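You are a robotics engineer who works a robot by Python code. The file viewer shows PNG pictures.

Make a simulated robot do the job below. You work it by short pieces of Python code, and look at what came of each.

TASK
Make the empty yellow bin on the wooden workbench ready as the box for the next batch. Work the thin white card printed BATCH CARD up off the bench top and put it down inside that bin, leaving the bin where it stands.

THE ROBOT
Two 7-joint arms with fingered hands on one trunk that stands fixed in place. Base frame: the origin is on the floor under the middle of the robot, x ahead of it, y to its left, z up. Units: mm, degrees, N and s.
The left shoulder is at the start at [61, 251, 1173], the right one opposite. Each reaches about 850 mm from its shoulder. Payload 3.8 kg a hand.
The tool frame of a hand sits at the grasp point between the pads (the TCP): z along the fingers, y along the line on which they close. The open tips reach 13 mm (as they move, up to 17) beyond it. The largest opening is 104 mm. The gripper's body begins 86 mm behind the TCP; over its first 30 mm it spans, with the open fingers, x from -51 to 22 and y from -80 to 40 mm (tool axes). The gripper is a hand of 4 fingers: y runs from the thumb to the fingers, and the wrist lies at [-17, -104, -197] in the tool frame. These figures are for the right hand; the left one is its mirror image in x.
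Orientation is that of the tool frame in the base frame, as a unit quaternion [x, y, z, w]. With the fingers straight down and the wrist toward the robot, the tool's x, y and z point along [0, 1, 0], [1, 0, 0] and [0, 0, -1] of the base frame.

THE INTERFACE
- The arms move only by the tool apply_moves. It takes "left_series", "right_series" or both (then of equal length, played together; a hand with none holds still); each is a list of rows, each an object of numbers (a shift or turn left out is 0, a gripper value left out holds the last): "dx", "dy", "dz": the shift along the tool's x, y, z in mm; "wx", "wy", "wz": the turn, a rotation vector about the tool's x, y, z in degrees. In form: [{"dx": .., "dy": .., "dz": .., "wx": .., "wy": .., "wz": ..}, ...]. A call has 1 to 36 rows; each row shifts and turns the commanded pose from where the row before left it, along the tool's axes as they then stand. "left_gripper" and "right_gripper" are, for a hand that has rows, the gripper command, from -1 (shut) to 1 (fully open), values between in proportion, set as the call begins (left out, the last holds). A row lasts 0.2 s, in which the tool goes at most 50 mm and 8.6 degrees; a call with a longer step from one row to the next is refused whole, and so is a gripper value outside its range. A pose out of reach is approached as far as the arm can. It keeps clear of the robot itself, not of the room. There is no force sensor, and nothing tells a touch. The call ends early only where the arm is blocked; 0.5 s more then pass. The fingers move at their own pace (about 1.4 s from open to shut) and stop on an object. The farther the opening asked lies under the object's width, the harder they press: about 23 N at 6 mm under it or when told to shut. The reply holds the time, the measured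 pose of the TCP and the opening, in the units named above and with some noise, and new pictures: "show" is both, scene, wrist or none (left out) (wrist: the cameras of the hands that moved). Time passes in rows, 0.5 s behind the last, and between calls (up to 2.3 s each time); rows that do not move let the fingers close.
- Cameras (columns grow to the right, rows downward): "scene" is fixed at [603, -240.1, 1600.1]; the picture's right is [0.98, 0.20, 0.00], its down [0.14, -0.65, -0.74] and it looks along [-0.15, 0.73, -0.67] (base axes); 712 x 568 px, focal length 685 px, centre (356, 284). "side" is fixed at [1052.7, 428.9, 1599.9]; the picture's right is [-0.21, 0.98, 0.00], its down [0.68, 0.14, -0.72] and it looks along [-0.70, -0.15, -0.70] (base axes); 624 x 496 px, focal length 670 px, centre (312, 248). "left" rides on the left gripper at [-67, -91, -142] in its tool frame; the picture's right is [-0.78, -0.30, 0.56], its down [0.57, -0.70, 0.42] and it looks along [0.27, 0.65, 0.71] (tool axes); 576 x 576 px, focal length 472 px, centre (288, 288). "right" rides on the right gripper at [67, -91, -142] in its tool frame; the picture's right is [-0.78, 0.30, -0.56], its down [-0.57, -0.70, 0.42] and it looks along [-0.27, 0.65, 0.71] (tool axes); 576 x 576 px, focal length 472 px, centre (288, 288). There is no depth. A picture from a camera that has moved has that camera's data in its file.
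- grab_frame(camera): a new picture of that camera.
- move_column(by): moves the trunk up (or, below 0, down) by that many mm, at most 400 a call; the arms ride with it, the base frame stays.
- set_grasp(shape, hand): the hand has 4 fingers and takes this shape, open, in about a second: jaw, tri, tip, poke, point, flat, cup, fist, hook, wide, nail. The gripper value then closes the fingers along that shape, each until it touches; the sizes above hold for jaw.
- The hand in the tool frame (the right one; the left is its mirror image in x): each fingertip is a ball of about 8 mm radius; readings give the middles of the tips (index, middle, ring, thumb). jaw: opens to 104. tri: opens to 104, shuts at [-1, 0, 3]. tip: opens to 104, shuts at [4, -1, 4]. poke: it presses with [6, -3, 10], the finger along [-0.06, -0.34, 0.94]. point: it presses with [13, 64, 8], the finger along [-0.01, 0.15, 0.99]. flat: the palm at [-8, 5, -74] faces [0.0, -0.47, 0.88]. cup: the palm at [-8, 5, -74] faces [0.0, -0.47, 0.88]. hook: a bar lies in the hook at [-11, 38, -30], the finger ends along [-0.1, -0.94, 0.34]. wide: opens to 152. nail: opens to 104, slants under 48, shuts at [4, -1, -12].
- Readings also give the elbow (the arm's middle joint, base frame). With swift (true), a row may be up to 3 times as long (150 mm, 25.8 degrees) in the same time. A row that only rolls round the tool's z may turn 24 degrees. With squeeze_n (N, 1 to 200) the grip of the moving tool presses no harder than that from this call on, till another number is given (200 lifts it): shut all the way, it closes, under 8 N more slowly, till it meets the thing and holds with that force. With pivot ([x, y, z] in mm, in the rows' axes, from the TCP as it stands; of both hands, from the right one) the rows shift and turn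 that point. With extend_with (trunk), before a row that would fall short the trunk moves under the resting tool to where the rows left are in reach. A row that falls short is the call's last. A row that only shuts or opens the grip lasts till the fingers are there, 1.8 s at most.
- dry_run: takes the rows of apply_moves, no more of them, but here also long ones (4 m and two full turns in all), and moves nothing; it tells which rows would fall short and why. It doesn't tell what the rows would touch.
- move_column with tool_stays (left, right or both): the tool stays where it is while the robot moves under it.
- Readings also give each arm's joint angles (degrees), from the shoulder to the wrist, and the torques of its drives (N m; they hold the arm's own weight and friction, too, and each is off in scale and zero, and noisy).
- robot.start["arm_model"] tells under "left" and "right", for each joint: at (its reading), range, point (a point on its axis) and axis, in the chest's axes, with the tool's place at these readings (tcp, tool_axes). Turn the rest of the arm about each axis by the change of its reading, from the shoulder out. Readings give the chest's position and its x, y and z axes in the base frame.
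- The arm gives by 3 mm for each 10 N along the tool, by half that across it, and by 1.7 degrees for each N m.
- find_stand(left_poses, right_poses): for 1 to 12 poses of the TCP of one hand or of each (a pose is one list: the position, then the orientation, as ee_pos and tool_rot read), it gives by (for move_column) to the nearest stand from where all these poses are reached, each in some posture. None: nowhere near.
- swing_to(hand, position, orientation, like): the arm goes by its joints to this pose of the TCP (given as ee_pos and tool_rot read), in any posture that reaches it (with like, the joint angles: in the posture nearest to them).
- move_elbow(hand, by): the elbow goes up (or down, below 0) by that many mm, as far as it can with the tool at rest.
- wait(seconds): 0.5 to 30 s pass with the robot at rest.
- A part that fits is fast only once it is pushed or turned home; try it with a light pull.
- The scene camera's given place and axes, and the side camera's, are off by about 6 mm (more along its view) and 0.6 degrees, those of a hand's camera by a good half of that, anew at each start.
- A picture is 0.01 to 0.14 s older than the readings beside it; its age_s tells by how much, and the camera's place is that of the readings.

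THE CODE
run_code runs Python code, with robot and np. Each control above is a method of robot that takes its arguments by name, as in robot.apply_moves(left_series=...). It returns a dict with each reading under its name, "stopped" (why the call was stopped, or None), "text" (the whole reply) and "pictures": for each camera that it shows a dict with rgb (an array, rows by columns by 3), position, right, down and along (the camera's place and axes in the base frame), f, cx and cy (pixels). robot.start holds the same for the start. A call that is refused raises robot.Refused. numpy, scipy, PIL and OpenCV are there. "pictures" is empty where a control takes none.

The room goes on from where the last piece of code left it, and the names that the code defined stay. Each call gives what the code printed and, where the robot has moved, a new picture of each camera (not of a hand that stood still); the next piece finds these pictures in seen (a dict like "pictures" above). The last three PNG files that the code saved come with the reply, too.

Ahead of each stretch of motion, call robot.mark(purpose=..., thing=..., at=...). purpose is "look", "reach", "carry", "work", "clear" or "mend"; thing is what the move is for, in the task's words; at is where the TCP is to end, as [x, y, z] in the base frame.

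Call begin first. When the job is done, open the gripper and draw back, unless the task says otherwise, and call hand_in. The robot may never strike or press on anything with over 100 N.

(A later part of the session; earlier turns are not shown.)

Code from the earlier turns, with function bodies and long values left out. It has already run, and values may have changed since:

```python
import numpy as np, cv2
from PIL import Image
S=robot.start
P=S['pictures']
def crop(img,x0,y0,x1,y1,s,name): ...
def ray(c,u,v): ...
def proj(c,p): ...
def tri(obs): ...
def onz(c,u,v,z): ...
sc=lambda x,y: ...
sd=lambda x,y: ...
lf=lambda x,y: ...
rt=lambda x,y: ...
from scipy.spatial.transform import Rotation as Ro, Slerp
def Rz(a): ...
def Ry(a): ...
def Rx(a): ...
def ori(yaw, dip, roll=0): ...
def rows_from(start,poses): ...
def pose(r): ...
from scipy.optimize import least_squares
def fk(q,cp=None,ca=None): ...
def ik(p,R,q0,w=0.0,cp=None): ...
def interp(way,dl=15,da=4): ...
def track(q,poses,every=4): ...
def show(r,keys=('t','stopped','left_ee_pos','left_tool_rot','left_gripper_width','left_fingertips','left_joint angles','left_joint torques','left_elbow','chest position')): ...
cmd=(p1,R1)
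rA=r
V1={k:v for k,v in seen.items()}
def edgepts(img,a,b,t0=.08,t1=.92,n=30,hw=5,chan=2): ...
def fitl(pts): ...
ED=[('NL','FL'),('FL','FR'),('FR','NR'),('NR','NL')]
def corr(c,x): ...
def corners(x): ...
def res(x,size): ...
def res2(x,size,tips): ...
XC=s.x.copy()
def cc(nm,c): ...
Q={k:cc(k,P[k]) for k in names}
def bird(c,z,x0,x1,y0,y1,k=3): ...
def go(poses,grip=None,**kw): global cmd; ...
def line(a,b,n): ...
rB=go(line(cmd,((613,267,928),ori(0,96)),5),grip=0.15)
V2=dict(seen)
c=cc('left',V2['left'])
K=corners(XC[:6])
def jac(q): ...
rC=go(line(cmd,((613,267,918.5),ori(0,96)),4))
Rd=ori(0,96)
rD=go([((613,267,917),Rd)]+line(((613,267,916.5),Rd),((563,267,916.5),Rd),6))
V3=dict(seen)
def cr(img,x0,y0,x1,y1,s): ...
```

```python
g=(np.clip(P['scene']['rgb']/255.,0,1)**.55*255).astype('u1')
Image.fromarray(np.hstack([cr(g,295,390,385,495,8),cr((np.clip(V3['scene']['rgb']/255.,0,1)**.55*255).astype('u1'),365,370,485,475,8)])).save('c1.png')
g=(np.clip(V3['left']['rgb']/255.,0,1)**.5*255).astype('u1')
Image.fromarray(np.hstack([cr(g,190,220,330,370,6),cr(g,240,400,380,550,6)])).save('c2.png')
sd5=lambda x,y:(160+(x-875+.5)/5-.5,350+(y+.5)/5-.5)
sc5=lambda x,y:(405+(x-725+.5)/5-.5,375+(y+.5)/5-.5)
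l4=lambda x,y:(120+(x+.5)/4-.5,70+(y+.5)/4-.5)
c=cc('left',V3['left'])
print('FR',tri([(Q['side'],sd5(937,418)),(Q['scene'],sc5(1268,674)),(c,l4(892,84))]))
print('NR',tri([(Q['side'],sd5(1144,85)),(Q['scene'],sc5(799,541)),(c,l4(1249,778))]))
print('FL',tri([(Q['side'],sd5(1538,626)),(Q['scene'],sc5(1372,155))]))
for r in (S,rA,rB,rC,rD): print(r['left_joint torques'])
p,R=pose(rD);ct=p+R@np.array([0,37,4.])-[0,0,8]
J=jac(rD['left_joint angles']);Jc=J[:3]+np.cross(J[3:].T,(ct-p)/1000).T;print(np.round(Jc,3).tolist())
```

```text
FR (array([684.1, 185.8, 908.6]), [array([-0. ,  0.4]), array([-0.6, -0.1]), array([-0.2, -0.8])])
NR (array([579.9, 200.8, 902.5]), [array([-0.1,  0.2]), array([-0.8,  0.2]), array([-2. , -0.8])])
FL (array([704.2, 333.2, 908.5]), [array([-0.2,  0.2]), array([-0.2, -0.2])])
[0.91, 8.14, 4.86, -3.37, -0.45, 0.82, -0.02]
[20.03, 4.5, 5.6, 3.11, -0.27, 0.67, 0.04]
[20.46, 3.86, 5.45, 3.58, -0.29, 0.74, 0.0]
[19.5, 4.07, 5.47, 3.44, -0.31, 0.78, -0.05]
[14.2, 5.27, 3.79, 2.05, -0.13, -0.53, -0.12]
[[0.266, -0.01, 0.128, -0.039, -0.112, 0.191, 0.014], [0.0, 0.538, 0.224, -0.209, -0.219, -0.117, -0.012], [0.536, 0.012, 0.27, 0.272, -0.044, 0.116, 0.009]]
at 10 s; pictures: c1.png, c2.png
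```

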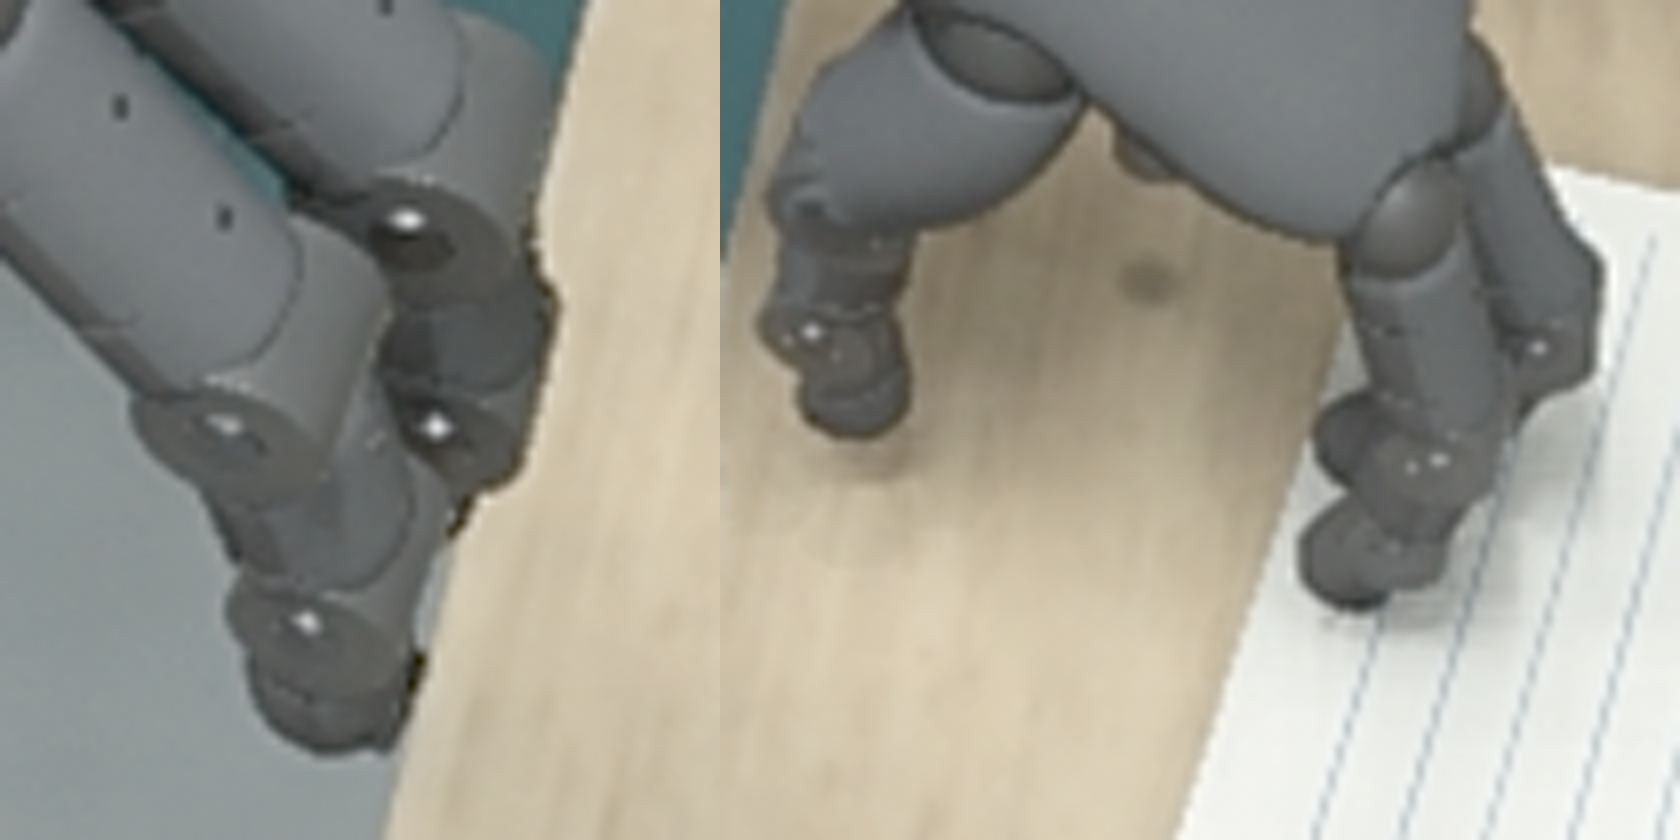

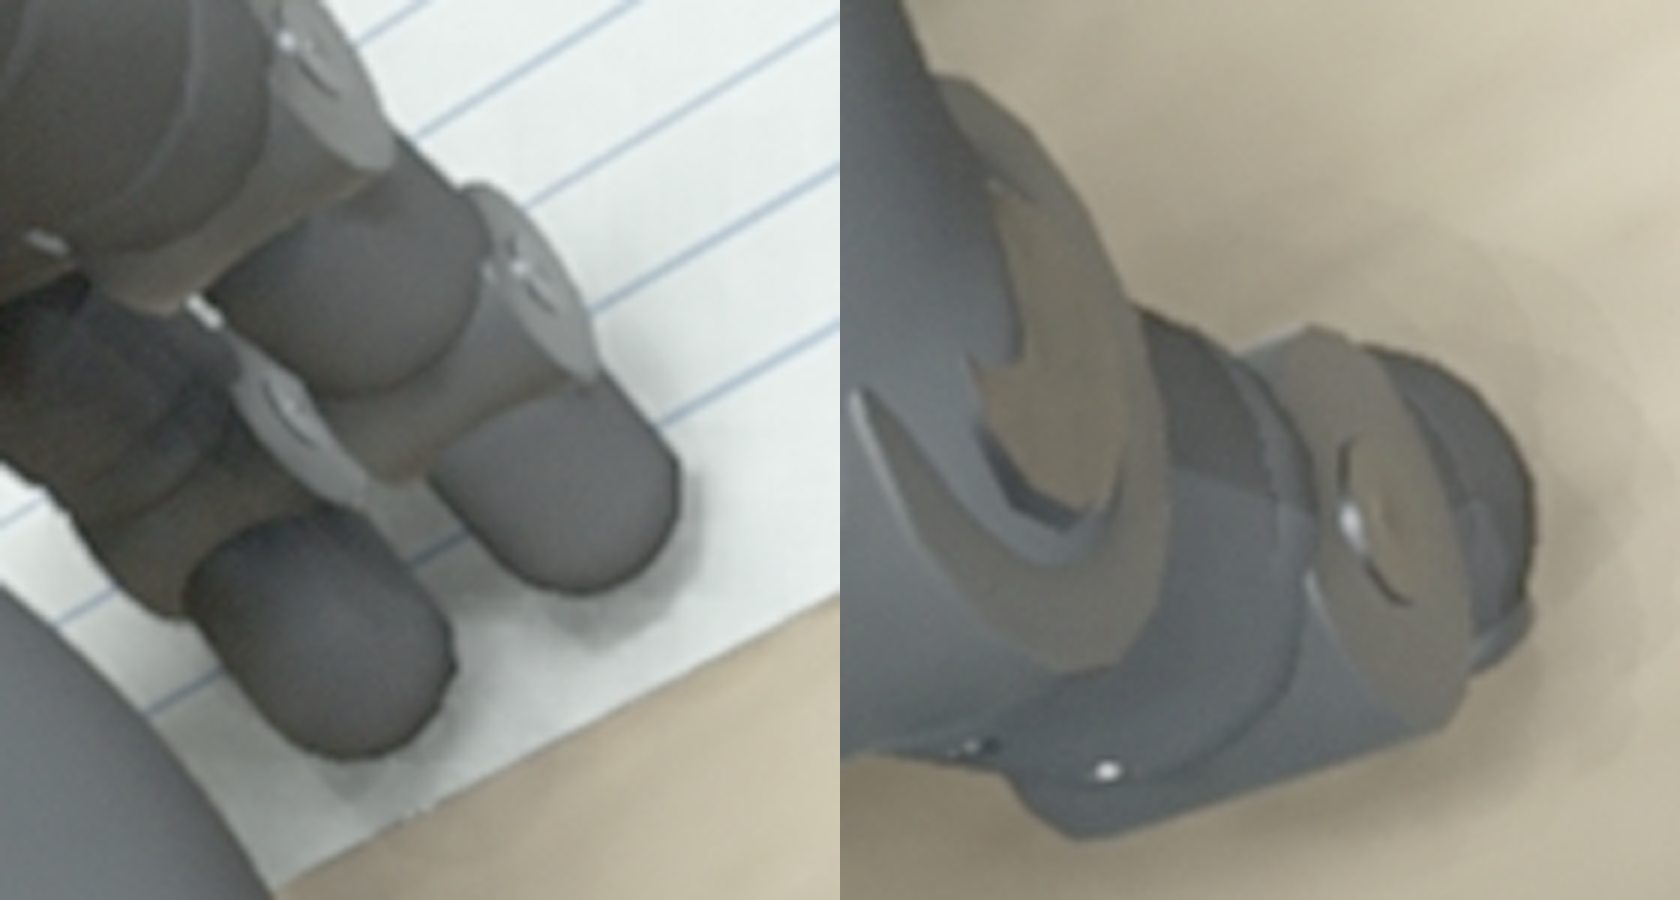

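```python
robot.mark(purpose='mend',thing='batch card',at=[552,262,895])
r=go([((563,267,921),ori(0,96)),((561,266,928),ori(0,94)),((556,263,933),ori(0,91)),((553,262,934),ori(0,90))])
rE=robot.set_grasp(shape='flat',hand='left');show(rE)
p,R=pose(rE);print(np.array([p+R@np.array(t) for t in rE['left_fingertips']]))
```

```text
t 11.9
stopped None
left_ee_pos [553.3, 264.1, 933.3]
left_tool_rot [0.707, 0.707, 0.001, -0.001]
left_gripper_width 59.0
left_fingertips [[-9.9, 38.1, 4.3], [10.8, 37.5, 3.5], [30.1, -6.4, -54.1], [-0.3, -38.2, 2.9]]
left_joint angles [41.2, 32.7, -21.1, 114.4, 29.6, -97.9, 30.1]
left_joint torques [16.25, 5.62, 5.41, 3.13, -0.5, 0.79, 0.03]
left_elbow [241.1, 415.7, 962.1]
chest position [46.4, 1.0, 1172.8]
cmd [553. 262. 934.] err [ 0.3  2.1 -0.7] [0.0, 0.16, 0.0]
tips [[591.4 254.2 929. ]
 [590.8 274.9 929.8]
 [546.9 294.  987.5]
 [515.1 263.8 930.4]]
t 12.8
stopped None
left_ee_pos [553.3, 264.0, 933.3]
left_tool_rot [0.707, 0.707, -0.001, -0.001]
left_gripper_width 95.9
left_fingertips [[-16.2, 92.0, -19.8], [11.2, 98.9, -13.2], [37.3, 91.6, -17.5], [-46.9, 52.2, -45.2]]
left_joint angles [41.2, 32.6, -21.1, 114.3, 29.6, -97.9, 30.1]
left_joint torques [16.77, 5.17, 5.71, 3.17, -0.6, 1.05, 0.04]
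left_elbow [244.0, 414.6, 961.2]
chest position [46.4, 1.0, 1172.8]
[[645.4 247.8 952.8]
 [652.2 275.2 946.2]
 [644.9 301.3 950.5]
 [605.6 217.1 978.4]]
at 13 s; pictures: scene, left, side
```

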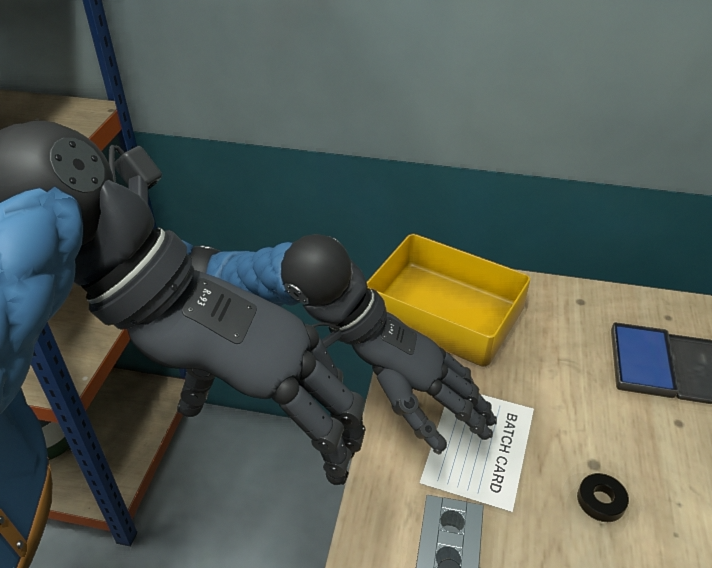

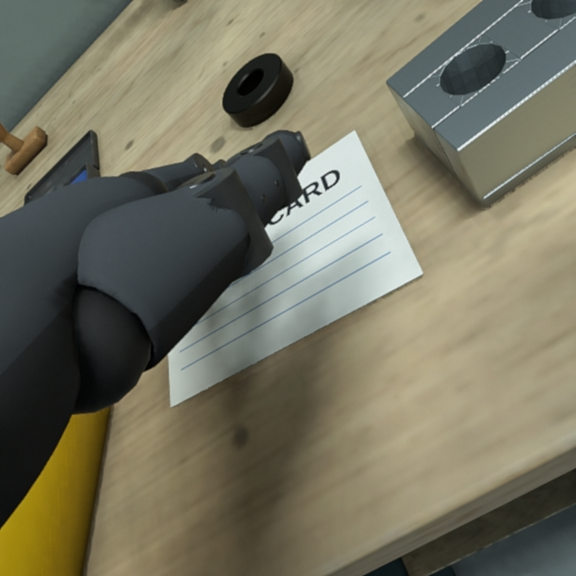

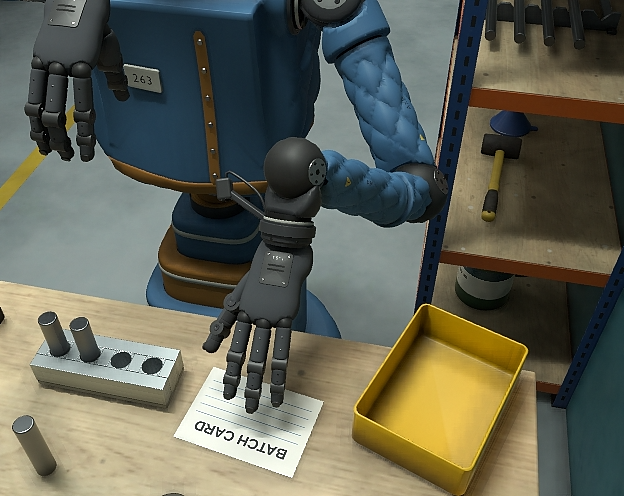

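```python
Rf=ori(0,85)
tip=np.array([11.2,98.9,-13.2]);pt=np.array([651,268,917.])-Rf@tip;print(pt)
robot.mark(purpose='reach',thing='batch card',at=pt.round().tolist())
rF=go(line(cmd,(pt,Rf),5),grip=1)
```

```text
[553.6 256.8 895.2]
t 14.4
stopped None
left_ee_pos [553.2, 255.1, 894.9]
left_tool_rot [0.707, 0.706, 0.03, 0.03]
left_gripper_width 0.0
left_fingertips [[-16.5, 95.5, -24.4], [11.0, 106.0, -19.0], [39.2, 96.8, -24.3], [-41.4, 55.8, -47.8]]
left_joint angles [33.4, 33.1, -22.1, 116.2, 23.0, -88.0, 31.5]
left_joint torques [15.98, 6.2, 5.89, 3.29, -0.46, 0.89, -0.06]
left_elbow [210.7, 417.3, 940.7]
chest position [46.3, 1.0, 1172.8]
cmd [553.6 256.8 895.2] err [-0.4 -1.7 -0.3] [0.14, -0.0, 0.08]
tips [[646.3 238.5 927.3]
 [657.2 266.  922.8]
 [647.6 294.2 927.3]
 [604.7 213.6 947.3]]
at 14 s; pictures: scene, left, side
```

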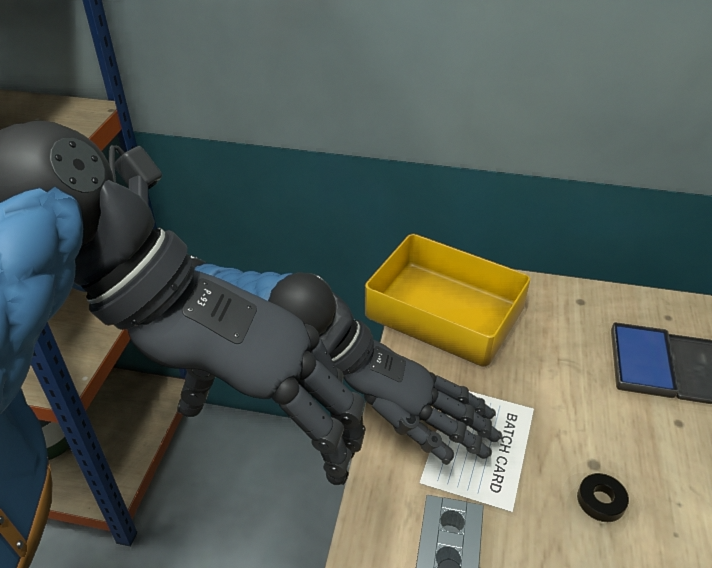

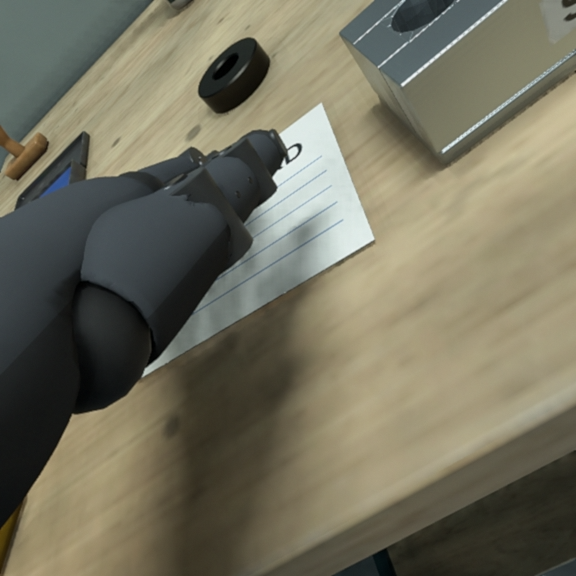

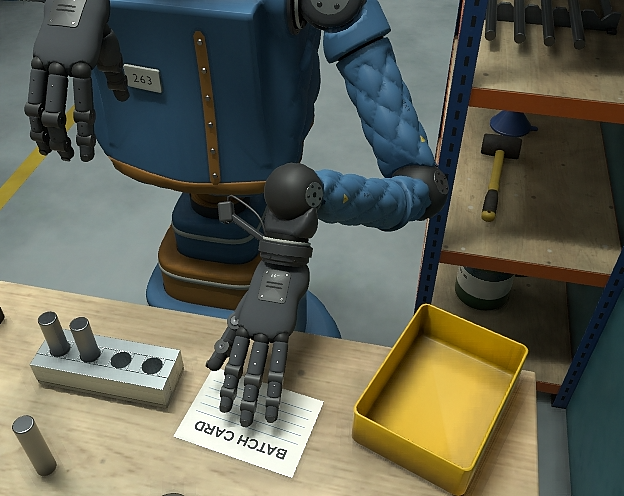

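```python
robot.mark(purpose='work',thing='batch card',at=[427,257,881.5])
pa=np.array([553.6,257,881.5])
rG=go(line(cmd,(pa,Rf),4)+line((pa,Rf),(pa-[25,0,0],Rf),4))
print(np.round(np.array(rG['left_joint torques'])-rF['left_joint torques'],2).tolist())
```

```text
t 16.4
stopped None
left_ee_pos [528.1, 255.8, 880.5]
left_tool_rot [0.707, 0.706, 0.03, 0.03]
left_gripper_width 0.0
left_fingertips [[-16.5, 95.5, -24.4], [11.1, 105.2, -20.5], [39.2, 96.8, -24.3], [-41.4, 55.8, -47.8]]
left_joint angles [28.3, 34.6, -21.4, 121.0, 21.7, -87.6, 33.3]
left_joint torques [14.14, 5.42, 5.3, 3.43, -0.6, 0.86, 0.0]
left_elbow [189.0, 425.4, 931.8]
chest position [46.2, 1.0, 1172.8]
cmd [528.6 257.  881.5] err [-0.5 -1.2 -1. ] [0.14, -0.0, 0.08]
tips [[621.2 239.2 912.9]
 [631.2 266.8 909.8]
 [622.5 294.9 912.9]
 [579.6 214.3 932.9]]
[-1.84, -0.78, -0.59, 0.14, -0.14, -0.03, 0.06]
at 16 s; pictures: scene, left, side
```

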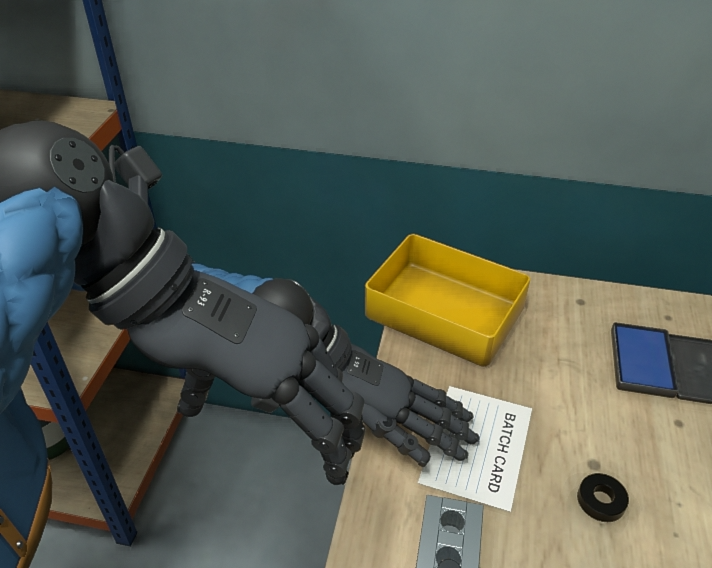

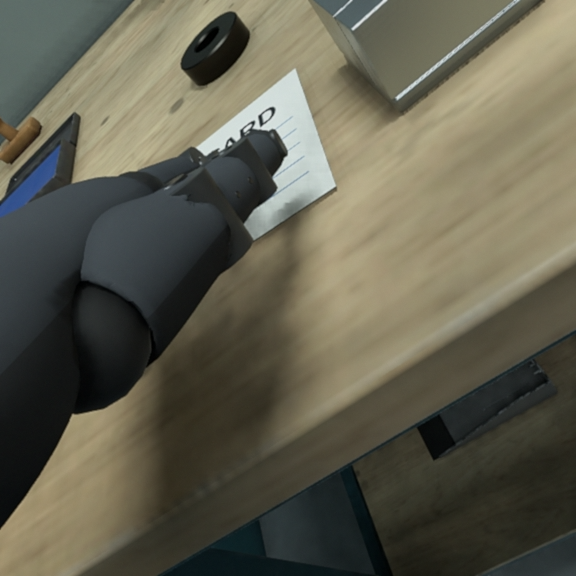

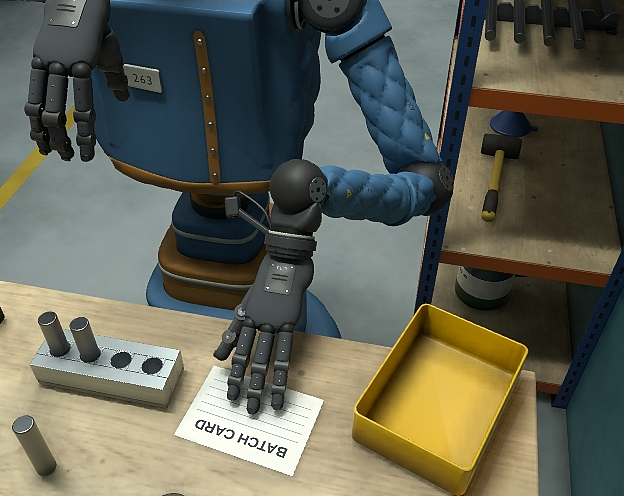

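```python
V4=dict(seen)
robot.mark(purpose='mend',thing='batch card',at=[559,257,874])
rH=go([((530,257,885),Rf),((539,257,888),Rf),((551,257,888),Rf),((558,257,885),Rf),((559,257,879),Rf),((559,257,875),Rf),((559,257,874),Rf)])
print(np.round(np.array(rH['left_joint torques'])-rF['left_joint torques'],2).tolist())
```

```text
t 18.3
stopped None
left_ee_pos [560.1, 256.9, 877.1]
left_tool_rot [0.707, 0.706, 0.036, 0.035]
left_gripper_width 0.0
left_fingertips [[-17.1, 95.5, -24.0], [10.9, 108.3, -22.1], [39.2, 96.8, -24.3], [-41.4, 55.8, -47.8]]
left_joint angles [31.6, 32.6, -22.6, 114.1, 21.0, -83.9, 31.1]
left_joint torques [11.8, 6.17, 4.43, 2.48, -0.2, 0.25, 0.01]
left_elbow [205.0, 416.8, 935.0]
chest position [44.1, 1.8, 1173.2]
cmd [559. 257. 874.] err [ 1.1 -0.1  3.1] [-0.75, 0.08, 0.08]
tips [[652.7 239.6 910.5]
 [665.7 267.6 910. ]
 [654.  295.9 911. ]
 [610.8 215.4 930.2]]
[-4.18, -0.03, -1.46, -0.81, 0.26, -0.64, 0.07]
at 18 s; pictures: scene, left, side
```

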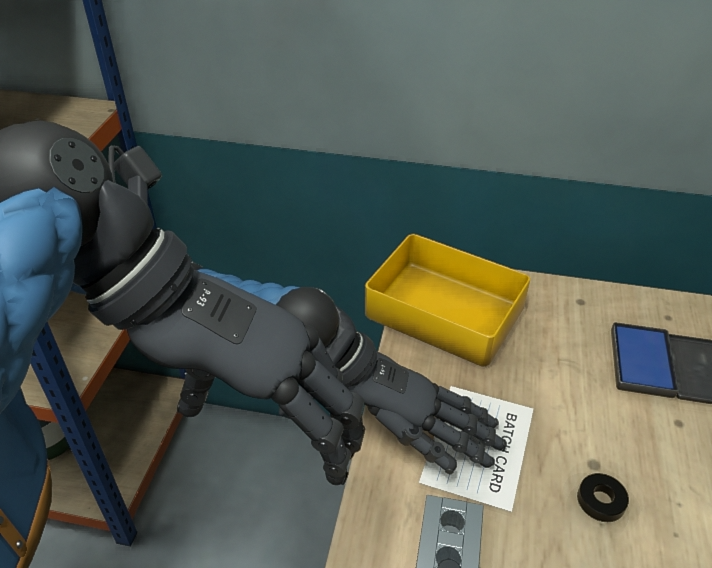

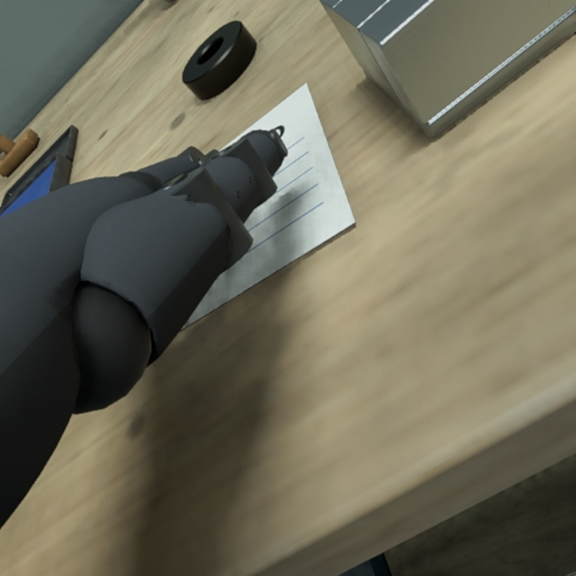

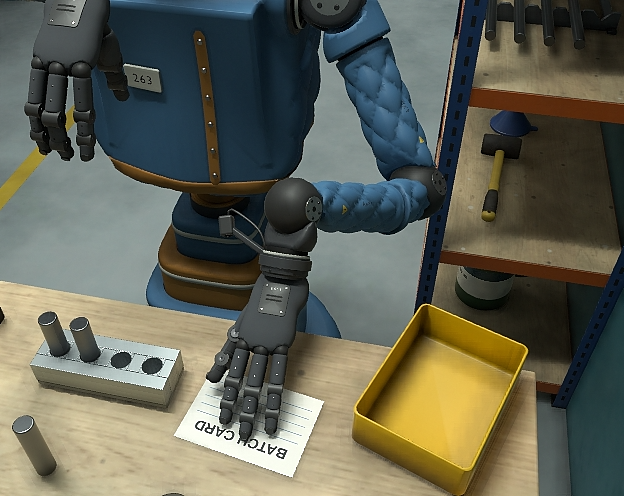

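```python
robot.mark(purpose='work',thing='batch card',at=[434,257,874])
rI=go(line(cmd,((529,257,874),Rf),5))
print(np.round(np.array(rI['left_joint torques'])-rF['left_joint torques'],2).tolist())
```

```text
t 19.8
stopped None
left_ee_pos [529.6, 257.1, 877.4]
left_tool_rot [0.707, 0.706, 0.037, 0.036]
left_gripper_width 0.0
left_fingertips [[-16.9, 94.5, -24.0], [10.3, 104.7, -19.8], [39.2, 96.8, -24.3], [-41.4, 55.8, -47.8]]
left_joint angles [27.2, 34.6, -21.2, 120.7, 20.7, -85.6, 33.1]
left_joint torques [9.5, 6.48, 3.74, 2.44, 0.13, -0.39, 0.01]
left_elbow [183.0, 425.9, 928.2]
chest position [44.2, 1.8, 1173.2]
cmd [529. 257. 874.] err [0.6 0.1 3.4] [-0.91, 0.08, 0.08]
tips [[621.1 240.  911. ]
 [631.7 267.2 907.9]
 [623.4 296.1 911.6]
 [580.1 215.6 930.6]]
[-6.48, 0.28, -2.15, -0.85, 0.59, -1.28, 0.07]
at 20 s; pictures: scene, left, side
```

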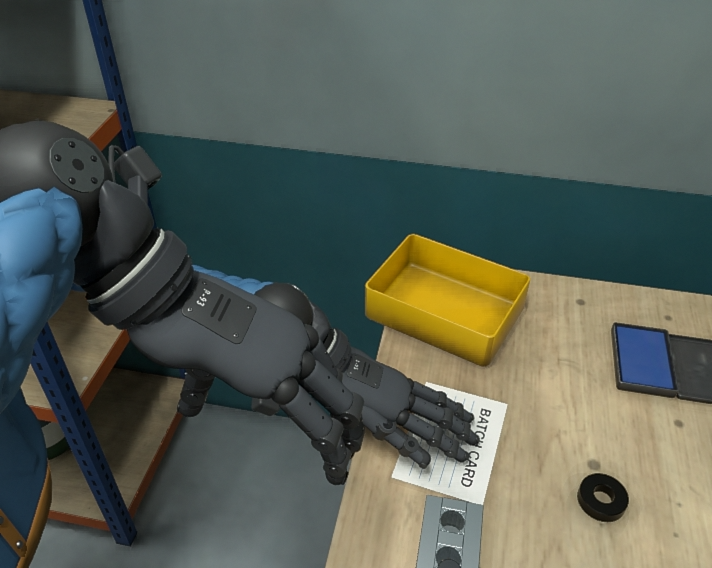

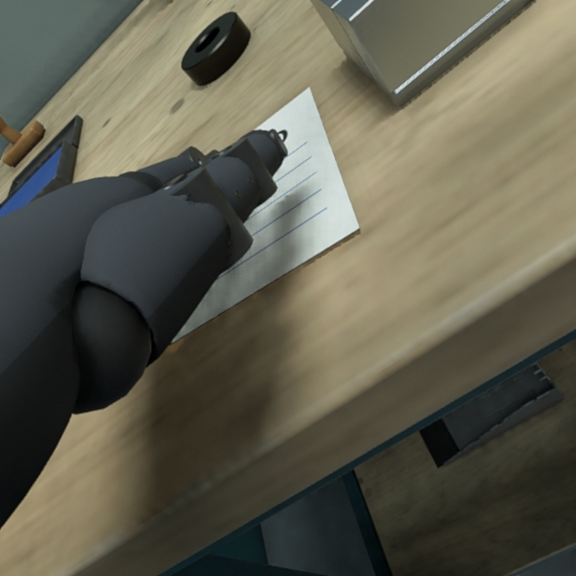

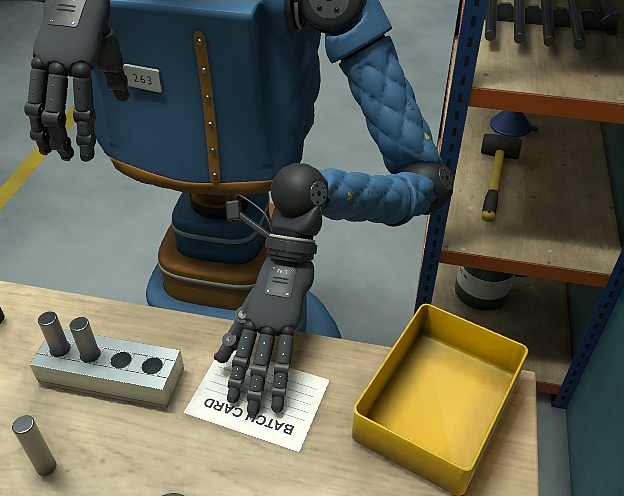

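```python
V5=dict(seen);Z=902.6
def cardfit(views,x0,hw=3):
    # views: (camera, list of (edge index,t0,t1)); flat card of known size
    x=np.array(x0,float)
    for it in range(3):
        K=corners([x[0],x[1],Z,x[2],105,148]);O=[]
        for c,eds in views:
            for i,t0,t1 in eds:
                e=edgepts(c['rgb'],proj(c,K[ED[i][0]]),proj(c,K[ED[i][1]]),t0,t1,n=14,hw=hw)
                O+=[(i,onz(c,*u,Z)) for u in fitl(e)]
        def f(x):
            K=corners([x[0],x[1],Z,x[2],105,148]);o=[]
            for i,w in O:
                a,b=K[ED[i][0]],K[ED[i][1]];d=(b-a)/np.linalg.norm(b-a);o.append(np.cross(d,w-a)[2])
            return o
        s=least_squares(f,x,loss='soft_l1',f_scale=.5);x=s.x
    return x,np.std(s.fun)
sdv=cc('side',V5['side']);scv=cc('scene',V5['scene']);lv=cc('left',V5['left'])
print([onz(sdv,*u,Z) for u in [(184,413),(300,450),(329,380)]],[onz(scv,*u,Z) for u in [(507,403),(484,504),(392,478)]],[onz(lv,*u,Z) for u in [(310,87),(360,229)]])
print(cardfit([(sdv,[(0,.1,.9),(1,.1,.9)]),(scv,[(1,.1,.9),(2,.5,.9)])],[610,267,-8]))
ims=[bird(c,Z,470,530,150,350,4) for c in (lv,cc('left',V3['left']),cc('left',V4['left']),Q['side'],Q['scene'])]
im=np.vstack(ims)
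for k in range(5):
    for xx in (490,500,510):
        y=k*240+int((530-xx)*4);cv2.line(im,(0,y),(60,y),(255,0,0),1);cv2.line(im,(380,y),(420,y),(255,0,0),1);cv2.putText(im,str(xx),(62,y+4),0,.4,(255,0,0))
Image.fromarray(im).save('c1.png')
```

```text
[array([651.7, 187.8, 902.6]), array([669.6, 334.2, 902.6]), array([568.5, 348.1, 902.6])] [array([672.3, 335.2, 902.6]), array([653.8, 189.5, 902.6]), array([549.5, 201. , 902.6])] [array([653.2, 185.6, 902.6]), array([548.1, 200.3, 902.6])]
(array([609.9, 267.7,  -8.2]), np.float64(0.3814782428555503))
at 20 s; pictures: c1.png
```

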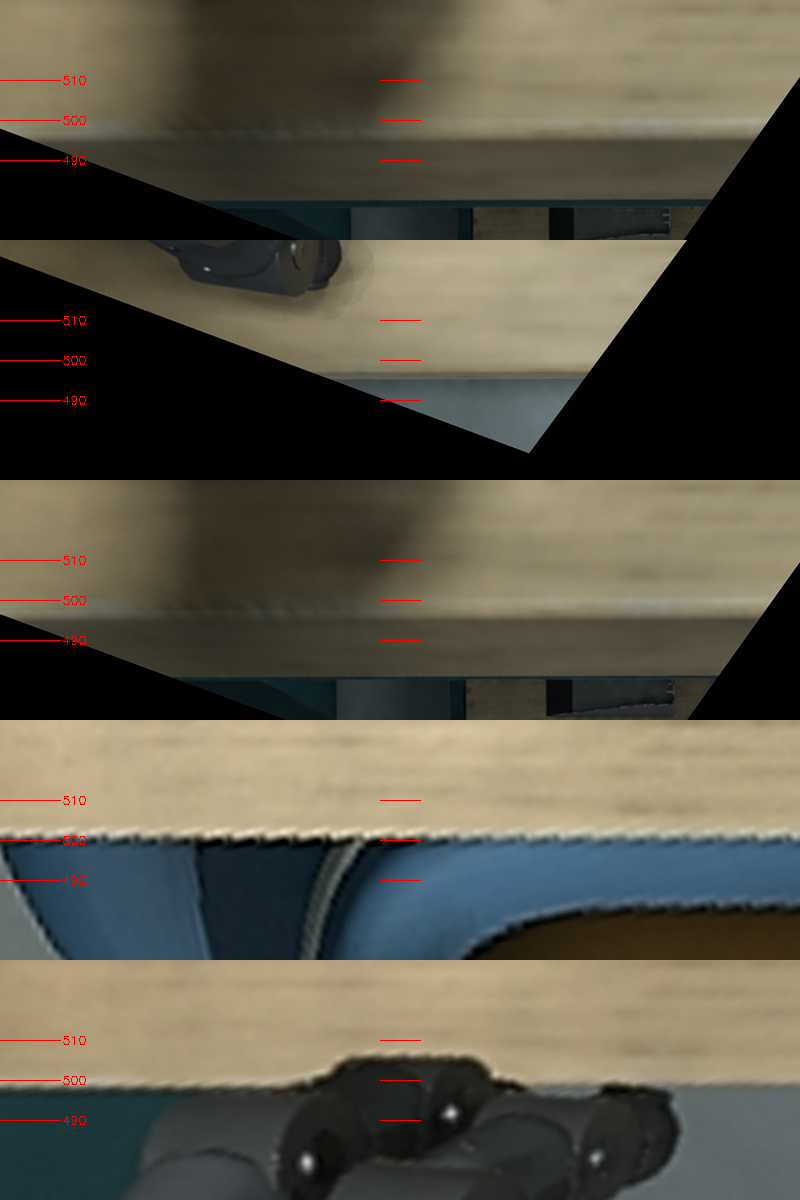

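```python
robot.mark(purpose='work',thing='batch card',at=[435,257,874])
rJ=go(line(cmd,((435,257,874),Rf),9))
print(np.round(np.array(rJ['left_joint torques'])-rF['left_joint torques'],2).tolist())
```

```text
t 21.9
stopped None
left_ee_pos [436.6, 256.7, 878.3]
left_tool_rot [0.707, 0.706, 0.039, 0.036]
left_gripper_width 0.0
left_fingertips [[-16.9, 94.5, -24.0], [11.1, 105.7, -18.5], [39.2, 96.8, -24.3], [-41.4, 55.8, -47.8]]
left_joint angles [12.4, 40.9, -16.9, 139.2, 18.8, -88.9, 39.6]
left_joint torques [4.85, 7.83, 3.28, 1.98, 0.21, -0.47, -0.02]
left_elbow [115.8, 455.2, 930.7]
chest position [45.0, 1.0, 1173.7]
cmd [435. 257. 874.] err [ 1.6 -0.3  4.3] [-1.08, 0.24, 0.09]
tips [[528.  239.5 912.1]
 [539.8 267.5 907.9]
 [530.3 295.6 912.9]
 [487.  215.  931.6]]
[-11.13, 1.63, -2.61, -1.31, 0.67, -1.36, 0.04]
at 22 s; pictures: scene, left, side
```

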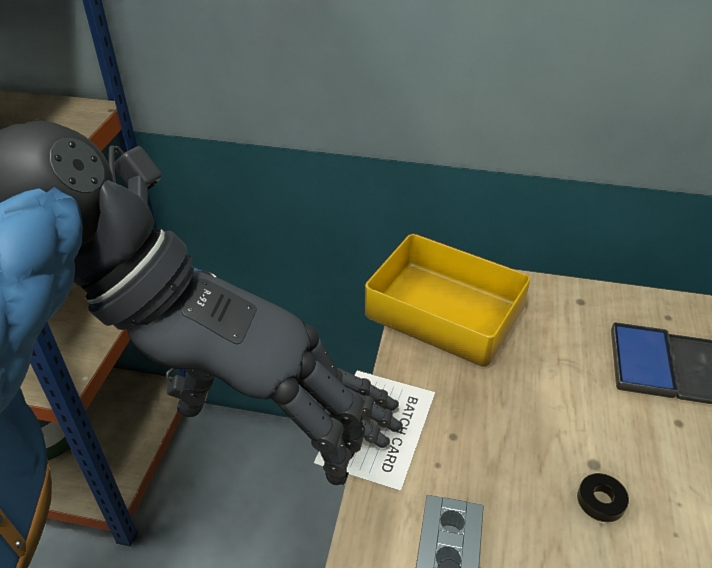

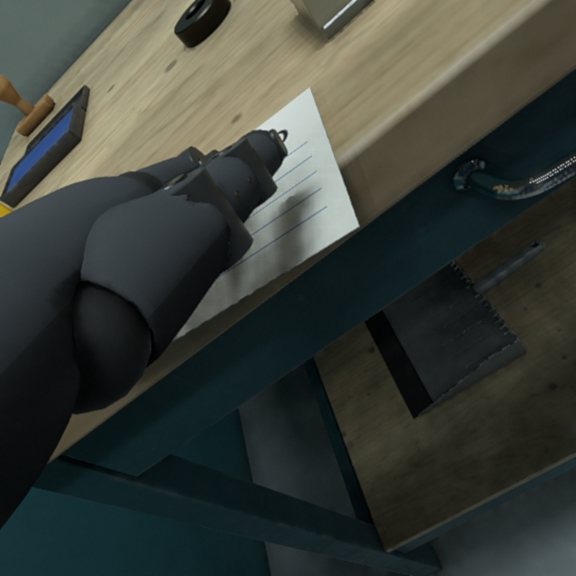

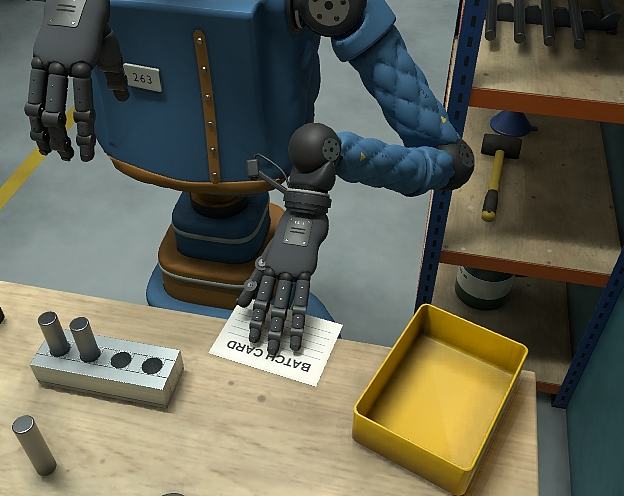

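```python
V6=dict(seen)
sdv=cc('side',V6['side']);scv=cc('scene',V6['scene']);lv=cc('left',V6['left'])
xc,e=cardfit([(sdv,[(0,.1,.9),(1,.1,.9),(2,.1,.7)]),(scv,[(0,.1,.9),(1,.1,.9),(2,.1,.5)])],[516,267,-8.2]);print(xc,e,corners([xc[0],xc[1],Z,xc[2],105,148]))
print([onz(lv,*u,Z) for u in [(310,88),(360,228)]])
print('check of my IK on the last draw');q=track(np.array(rI['left_joint angles']),interp([((529,257,877),Rf),((436,257,878),Rf)]),10);print(rJ['left_joint angles'],rJ['left_elbow'])
way=[((437,257,895),Rf),((452,262,935),ori(0,82)),((468,265,922),ori(-2,60)),((469,268,908),ori(-5,30)),((470,272,902.5),ori(-8,5)),((476,272,902.5),ori(-8,0))]
q=track(np.array(rJ['left_joint angles']),interp([cmd]+way),2)
r=robot.dry_run(left_series=rows_from(cmd,way));print(r['text'])
```

```text
[519.  268.1  -8. ] 0.6455355077125684 {'NL': array([477.3, 348.7, 902.6]), 'FL': array([581.3, 334.1, 902.6]), 'FR': array([560.7, 187.5, 902.6]), 'NR': array([456.7, 202.2, 902.6])}
[array([562.6, 186.6, 902.6]), array([457.1, 201. , 902.6])]
check of my IK on the last draw
[515.7 257.  877.1] [ 26.   35.2 -20.8 122.4  21.4 -86.9  33.6] 0.0 [178.  428.6 927.5]
[436. 257. 878.] [ 13.3  40.2 -16.7 138.4  20.  -90.2  38.9] 0.0 [120.  453.  925.5]
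[12.4, 40.9, -16.9, 139.2, 18.8, -88.9, 39.6] [115.8, 455.2, 930.7]
[436.  257.  884.5] [ 14.4  40.6 -16.8 138.9  20.9 -91.3  39.4] 0.0 [124.5 454.9 928.2]
[442.  258.7 908.3] [ 18.1  40.6 -15.8 139.8  23.4 -94.4  39.2] 0.0 [139.9 455.3 933. ]
[452. 262. 935.] [ 22.   40.7 -14.5 140.2  25.5 -96.5  38.8] 0.0 [156.1 456.  939.6]
[457.3 263.  930.7] [ 14.8  41.8 -13.2 142.1  18.6 -86.4  38.8] 0.0 [125.7 461.3 934. ]
[462.7 264.  926.3] [  7.3  42.  -11.8 142.8  10.8 -75.4  39.2] 0.0 [ 94.3 462.6 928.7]
[468. 265. 922.] [  0.2  40.9 -10.4 142.1   2.4 -63.6  40.1] 0.0 [ 63.5 458.3 922.9]
[468.2 265.8 918.5] [ -7.3  38.1  -8.3 140.8  -6.4 -50.8  41.6] 0.0 [ 29.  447.1 916. ]
[468.5 266.5 915. ] [-13.3  33.2  -5.8 138.1 -15.1 -37.3  43.1] 0.0 [ -2.5 425.5 906.4]
[468.8 267.2 911.5] [-17.4  26.   -2.7 134.  -22.6 -22.6  44. ] 0.0 [-28.6 391.5 894.1]
[469. 268. 908.] [-19.2  17.1   1.3 128.8 -27.6  -7.   43.1] 0.0 [-45.1 346.9 881.3]
[469.3 269.1 906.4] [-19.    9.5   5.3 123.3 -28.7   7.6  40.7] 0.0 [-48.3 307.  872.3]
[469.6 270.3 904.9] [-17.4   3.8   8.7 117.1 -27.4  21.2  37.4] 0.0 [-41.4 277.3 865.9]
[469.9 271.4 903.3] [-14.8   0.4  11.3 110.3 -25.1  33.6  34.1] 0.0 [-28.  259.2 860.7]
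[473.  272.  902.5] [-11.6  -1.5  12.9 104.  -23.   43.1  31.4] 0.0 [-10.8 249.3 856.2]
[476.  272.  902.5] [ -9.9  -2.2  13.4 101.1 -22.2  46.8  30.3] 0.0 [ -1.5 245.8 854.3]
every row is in reach
left fingertips at the last pose, as now bent (base frame): [[450.0, 258.0, 997.0], [459.0, 285.0, 1008.0], [458.0, 314.0, 999.0], [424.0, 237.0, 958.0]]
at 22 s; pictures: scene, side
```

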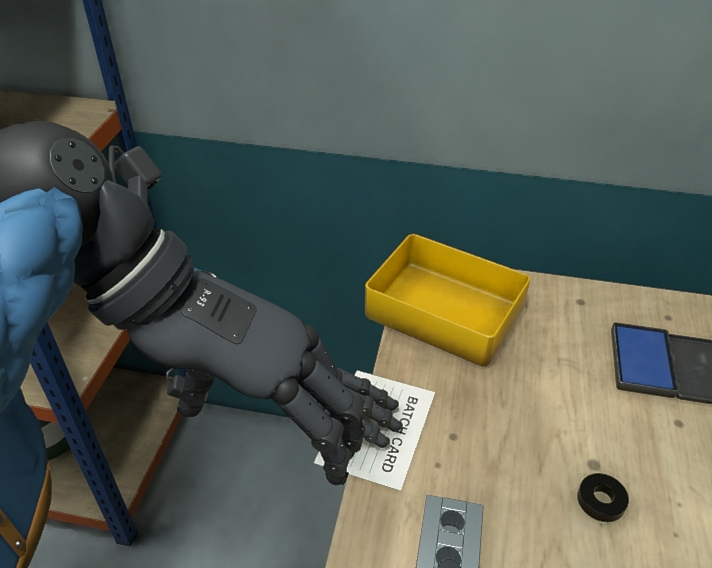

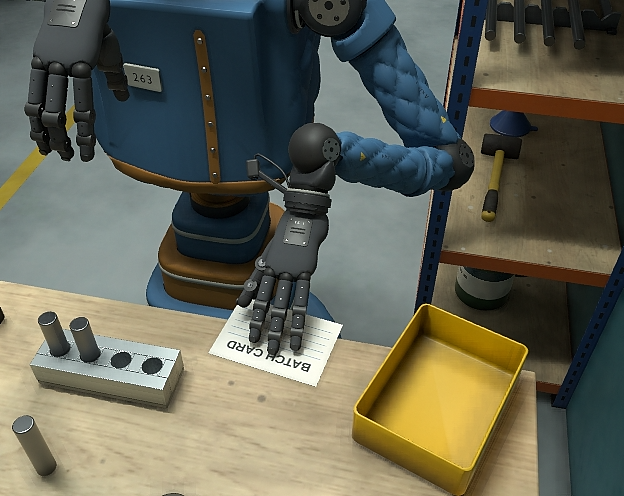

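```python
robot.mark(purpose='work',thing='batch card',at=[431,257,874])
r=go([((433,257,874),Rf),((431,257,874),Rf)])
robot.mark(purpose='reach',thing='batch card',at=[476,272,902.5])
rK=go([((431,257,879),Rf),((431.5,257,887),Rf),((435,258,901),Rf),((443,260,919),ori(0,84)),((451,262,930),ori(0,82)),((455,263,933),ori(0,80))])
rK=robot.set_grasp(shape='tri',hand='left');show(rK)
```

```text
t 22.6
stopped None
left_ee_pos [432.8, 257.1, 878.2]
left_tool_rot [0.707, 0.706, 0.039, 0.036]
left_gripper_width 0.0
left_fingertips [[-16.9, 94.5, -24.0], [11.1, 105.7, -18.5], [39.2, 96.8, -24.3], [-41.4, 55.8, -47.8]]
left_joint angles [11.5, 41.3, -16.6, 140.1, 18.6, -88.9, 39.9]
left_joint torques [5.1, 7.69, 3.49, 2.03, 0.24, -0.46, 0.01]
left_elbow [111.0, 457.0, 928.7]
chest position [44.9, 1.1, 1173.6]
cmd [431. 257. 874.] err [1.8 0.1 4.2] [-1.08, 0.24, 0.09]
tips [[524.2 239.9 912. ]
 [536.  267.9 907.8]
 [526.5 296.  912.8]
 [483.2 215.4 931.5]]
t 24.4
stopped None
left_ee_pos [453.4, 264.4, 932.4]
left_tool_rot [0.705, 0.704, 0.063, 0.061]
left_gripper_width 0.0
left_fingertips [[-16.9, 94.5, -24.0], [11.1, 105.7, -18.5], [39.2, 96.8, -24.3], [-41.4, 55.8, -47.8]]
left_joint angles [19.5, 41.3, -13.8, 141.4, 23.5, -93.9, 38.8]
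left_joint torques [10.9, 6.83, 4.91, 2.6, -0.79, 1.0, 0.01]
left_elbow [143.0, 460.2, 939.8]
chest position [45.4, 1.3, 1173.6]
cmd [455. 263. 933.] err [-1.6  1.4 -0.6] [-0.06, 0.15, 0.09]
tips [[542.2 247.3 972.5]
 [554.3 275.3 969.1]
 [544.5 303.4 973.3]
 [499.9 222.8 989.1]]
t 25.3
stopped None
left_ee_pos [453.3, 264.2, 932.5]
left_tool_rot [0.705, 0.704, 0.063, 0.061]
left_gripper_width 97.8
left_fingertips [[-12.8, 61.8, 1.3], [10.1, 60.5, 3.2], [30.3, -7.4, -50.0], [-9.4, -53.3, 3.0]]
left_joint angles [19.5, 41.2, -13.8, 141.4, 23.5, -93.9, 38.8]
left_joint torques [9.95, 7.73, 5.21, 2.57, -0.66, 0.78, -0.05]
left_elbow [143.0, 460.2, 939.8]
chest position [45.4, 1.4, 1173.6]
at 25 s; pictures: scene, left, side
```

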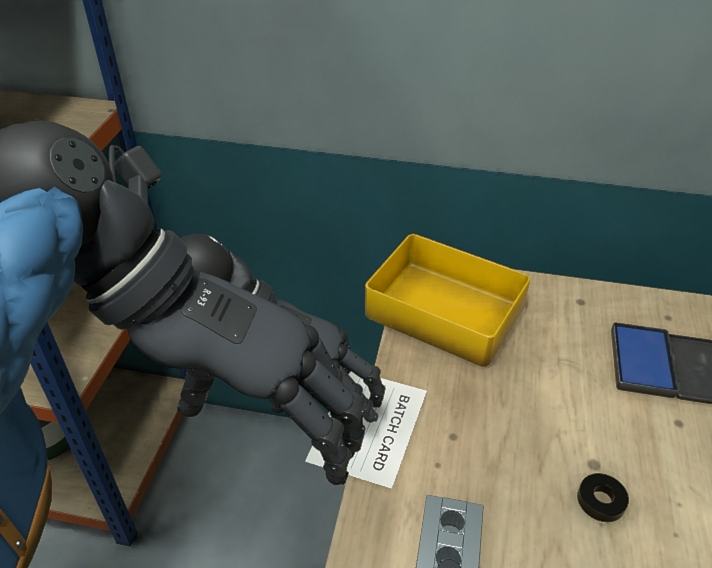

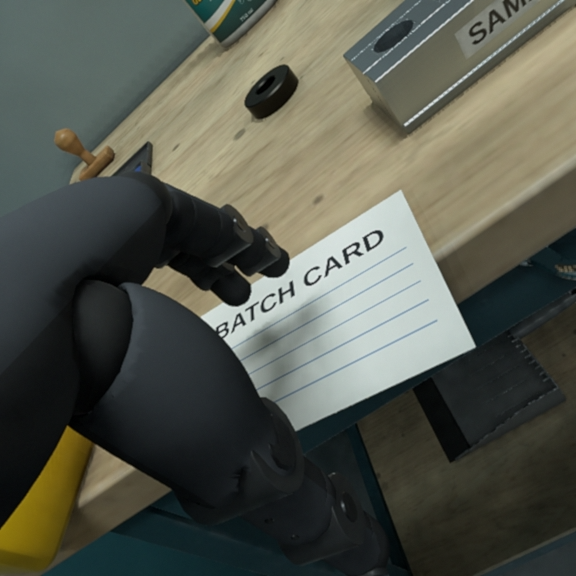

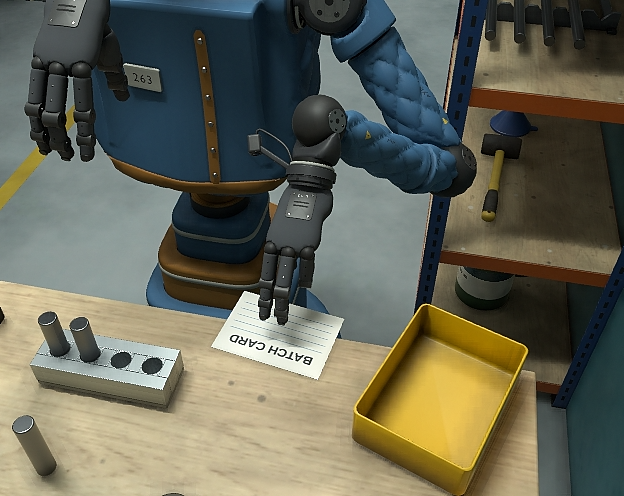

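```python
V7=dict(seen)
sdv=cc('side',V7['side']);scv=cc('scene',V7['scene']);lv=cc('left',V7['left'])
print([onz(sdv,*u,Z) for u in [(211,347),(319,379),(343,319),(244,292)]])
xc,e=cardfit([(sdv,[(0,.1,.9),(1,.1,.9),(2,.1,.9)]),(scv,[(1,.1,.9),(2,.1,.4)])],[509,268,-8.2]);print(xc,e,corners([xc[0],xc[1],Z,xc[2],105,148]))
print([onz(lv,*u,Z) for u in [(401,190),(476,347)]])
print(tri([(lv,(401,190)),(sdv,(211,347)),(scv,(391,488))]),tri([(lv,(476,347)),(sdv,(244,292)),(scv,(306,461))]))
Image.fromarray(np.hstack([bird(c,Z,430,600,160,380,3) for c in (lv,sdv)])).save('c1.png')
```

```text
[array([550.6, 188. , 902.6]), array([569.7, 335.6, 902.6]), array([467.4, 347.5, 902.6]), array([448.4, 202.6, 902.6])]
[508.3 267.9  -7.6] 0.5719349603313676 {'NL': array([466.1, 348.2, 902.6]), 'FL': array([570.2, 334.2, 902.6]), 'FR': array([550.5, 187.6, 902.6]), 'NR': array([446.5, 201.5, 902.6])}
[array([549.5, 185.8, 902.6]), array([446. , 199.9, 902.6])]
(array([550.3, 187.2, 902.4]), [array([-2.7,  1.3]), array([-0.5, -0.2]), array([-0.3,  0.8])]) (array([447.5, 201.8, 901.7]), [array([-5.6,  0.9]), array([-0.4, -0.2]), array([-0.7,  1.1])])
at 25 s; pictures: c1.png
```

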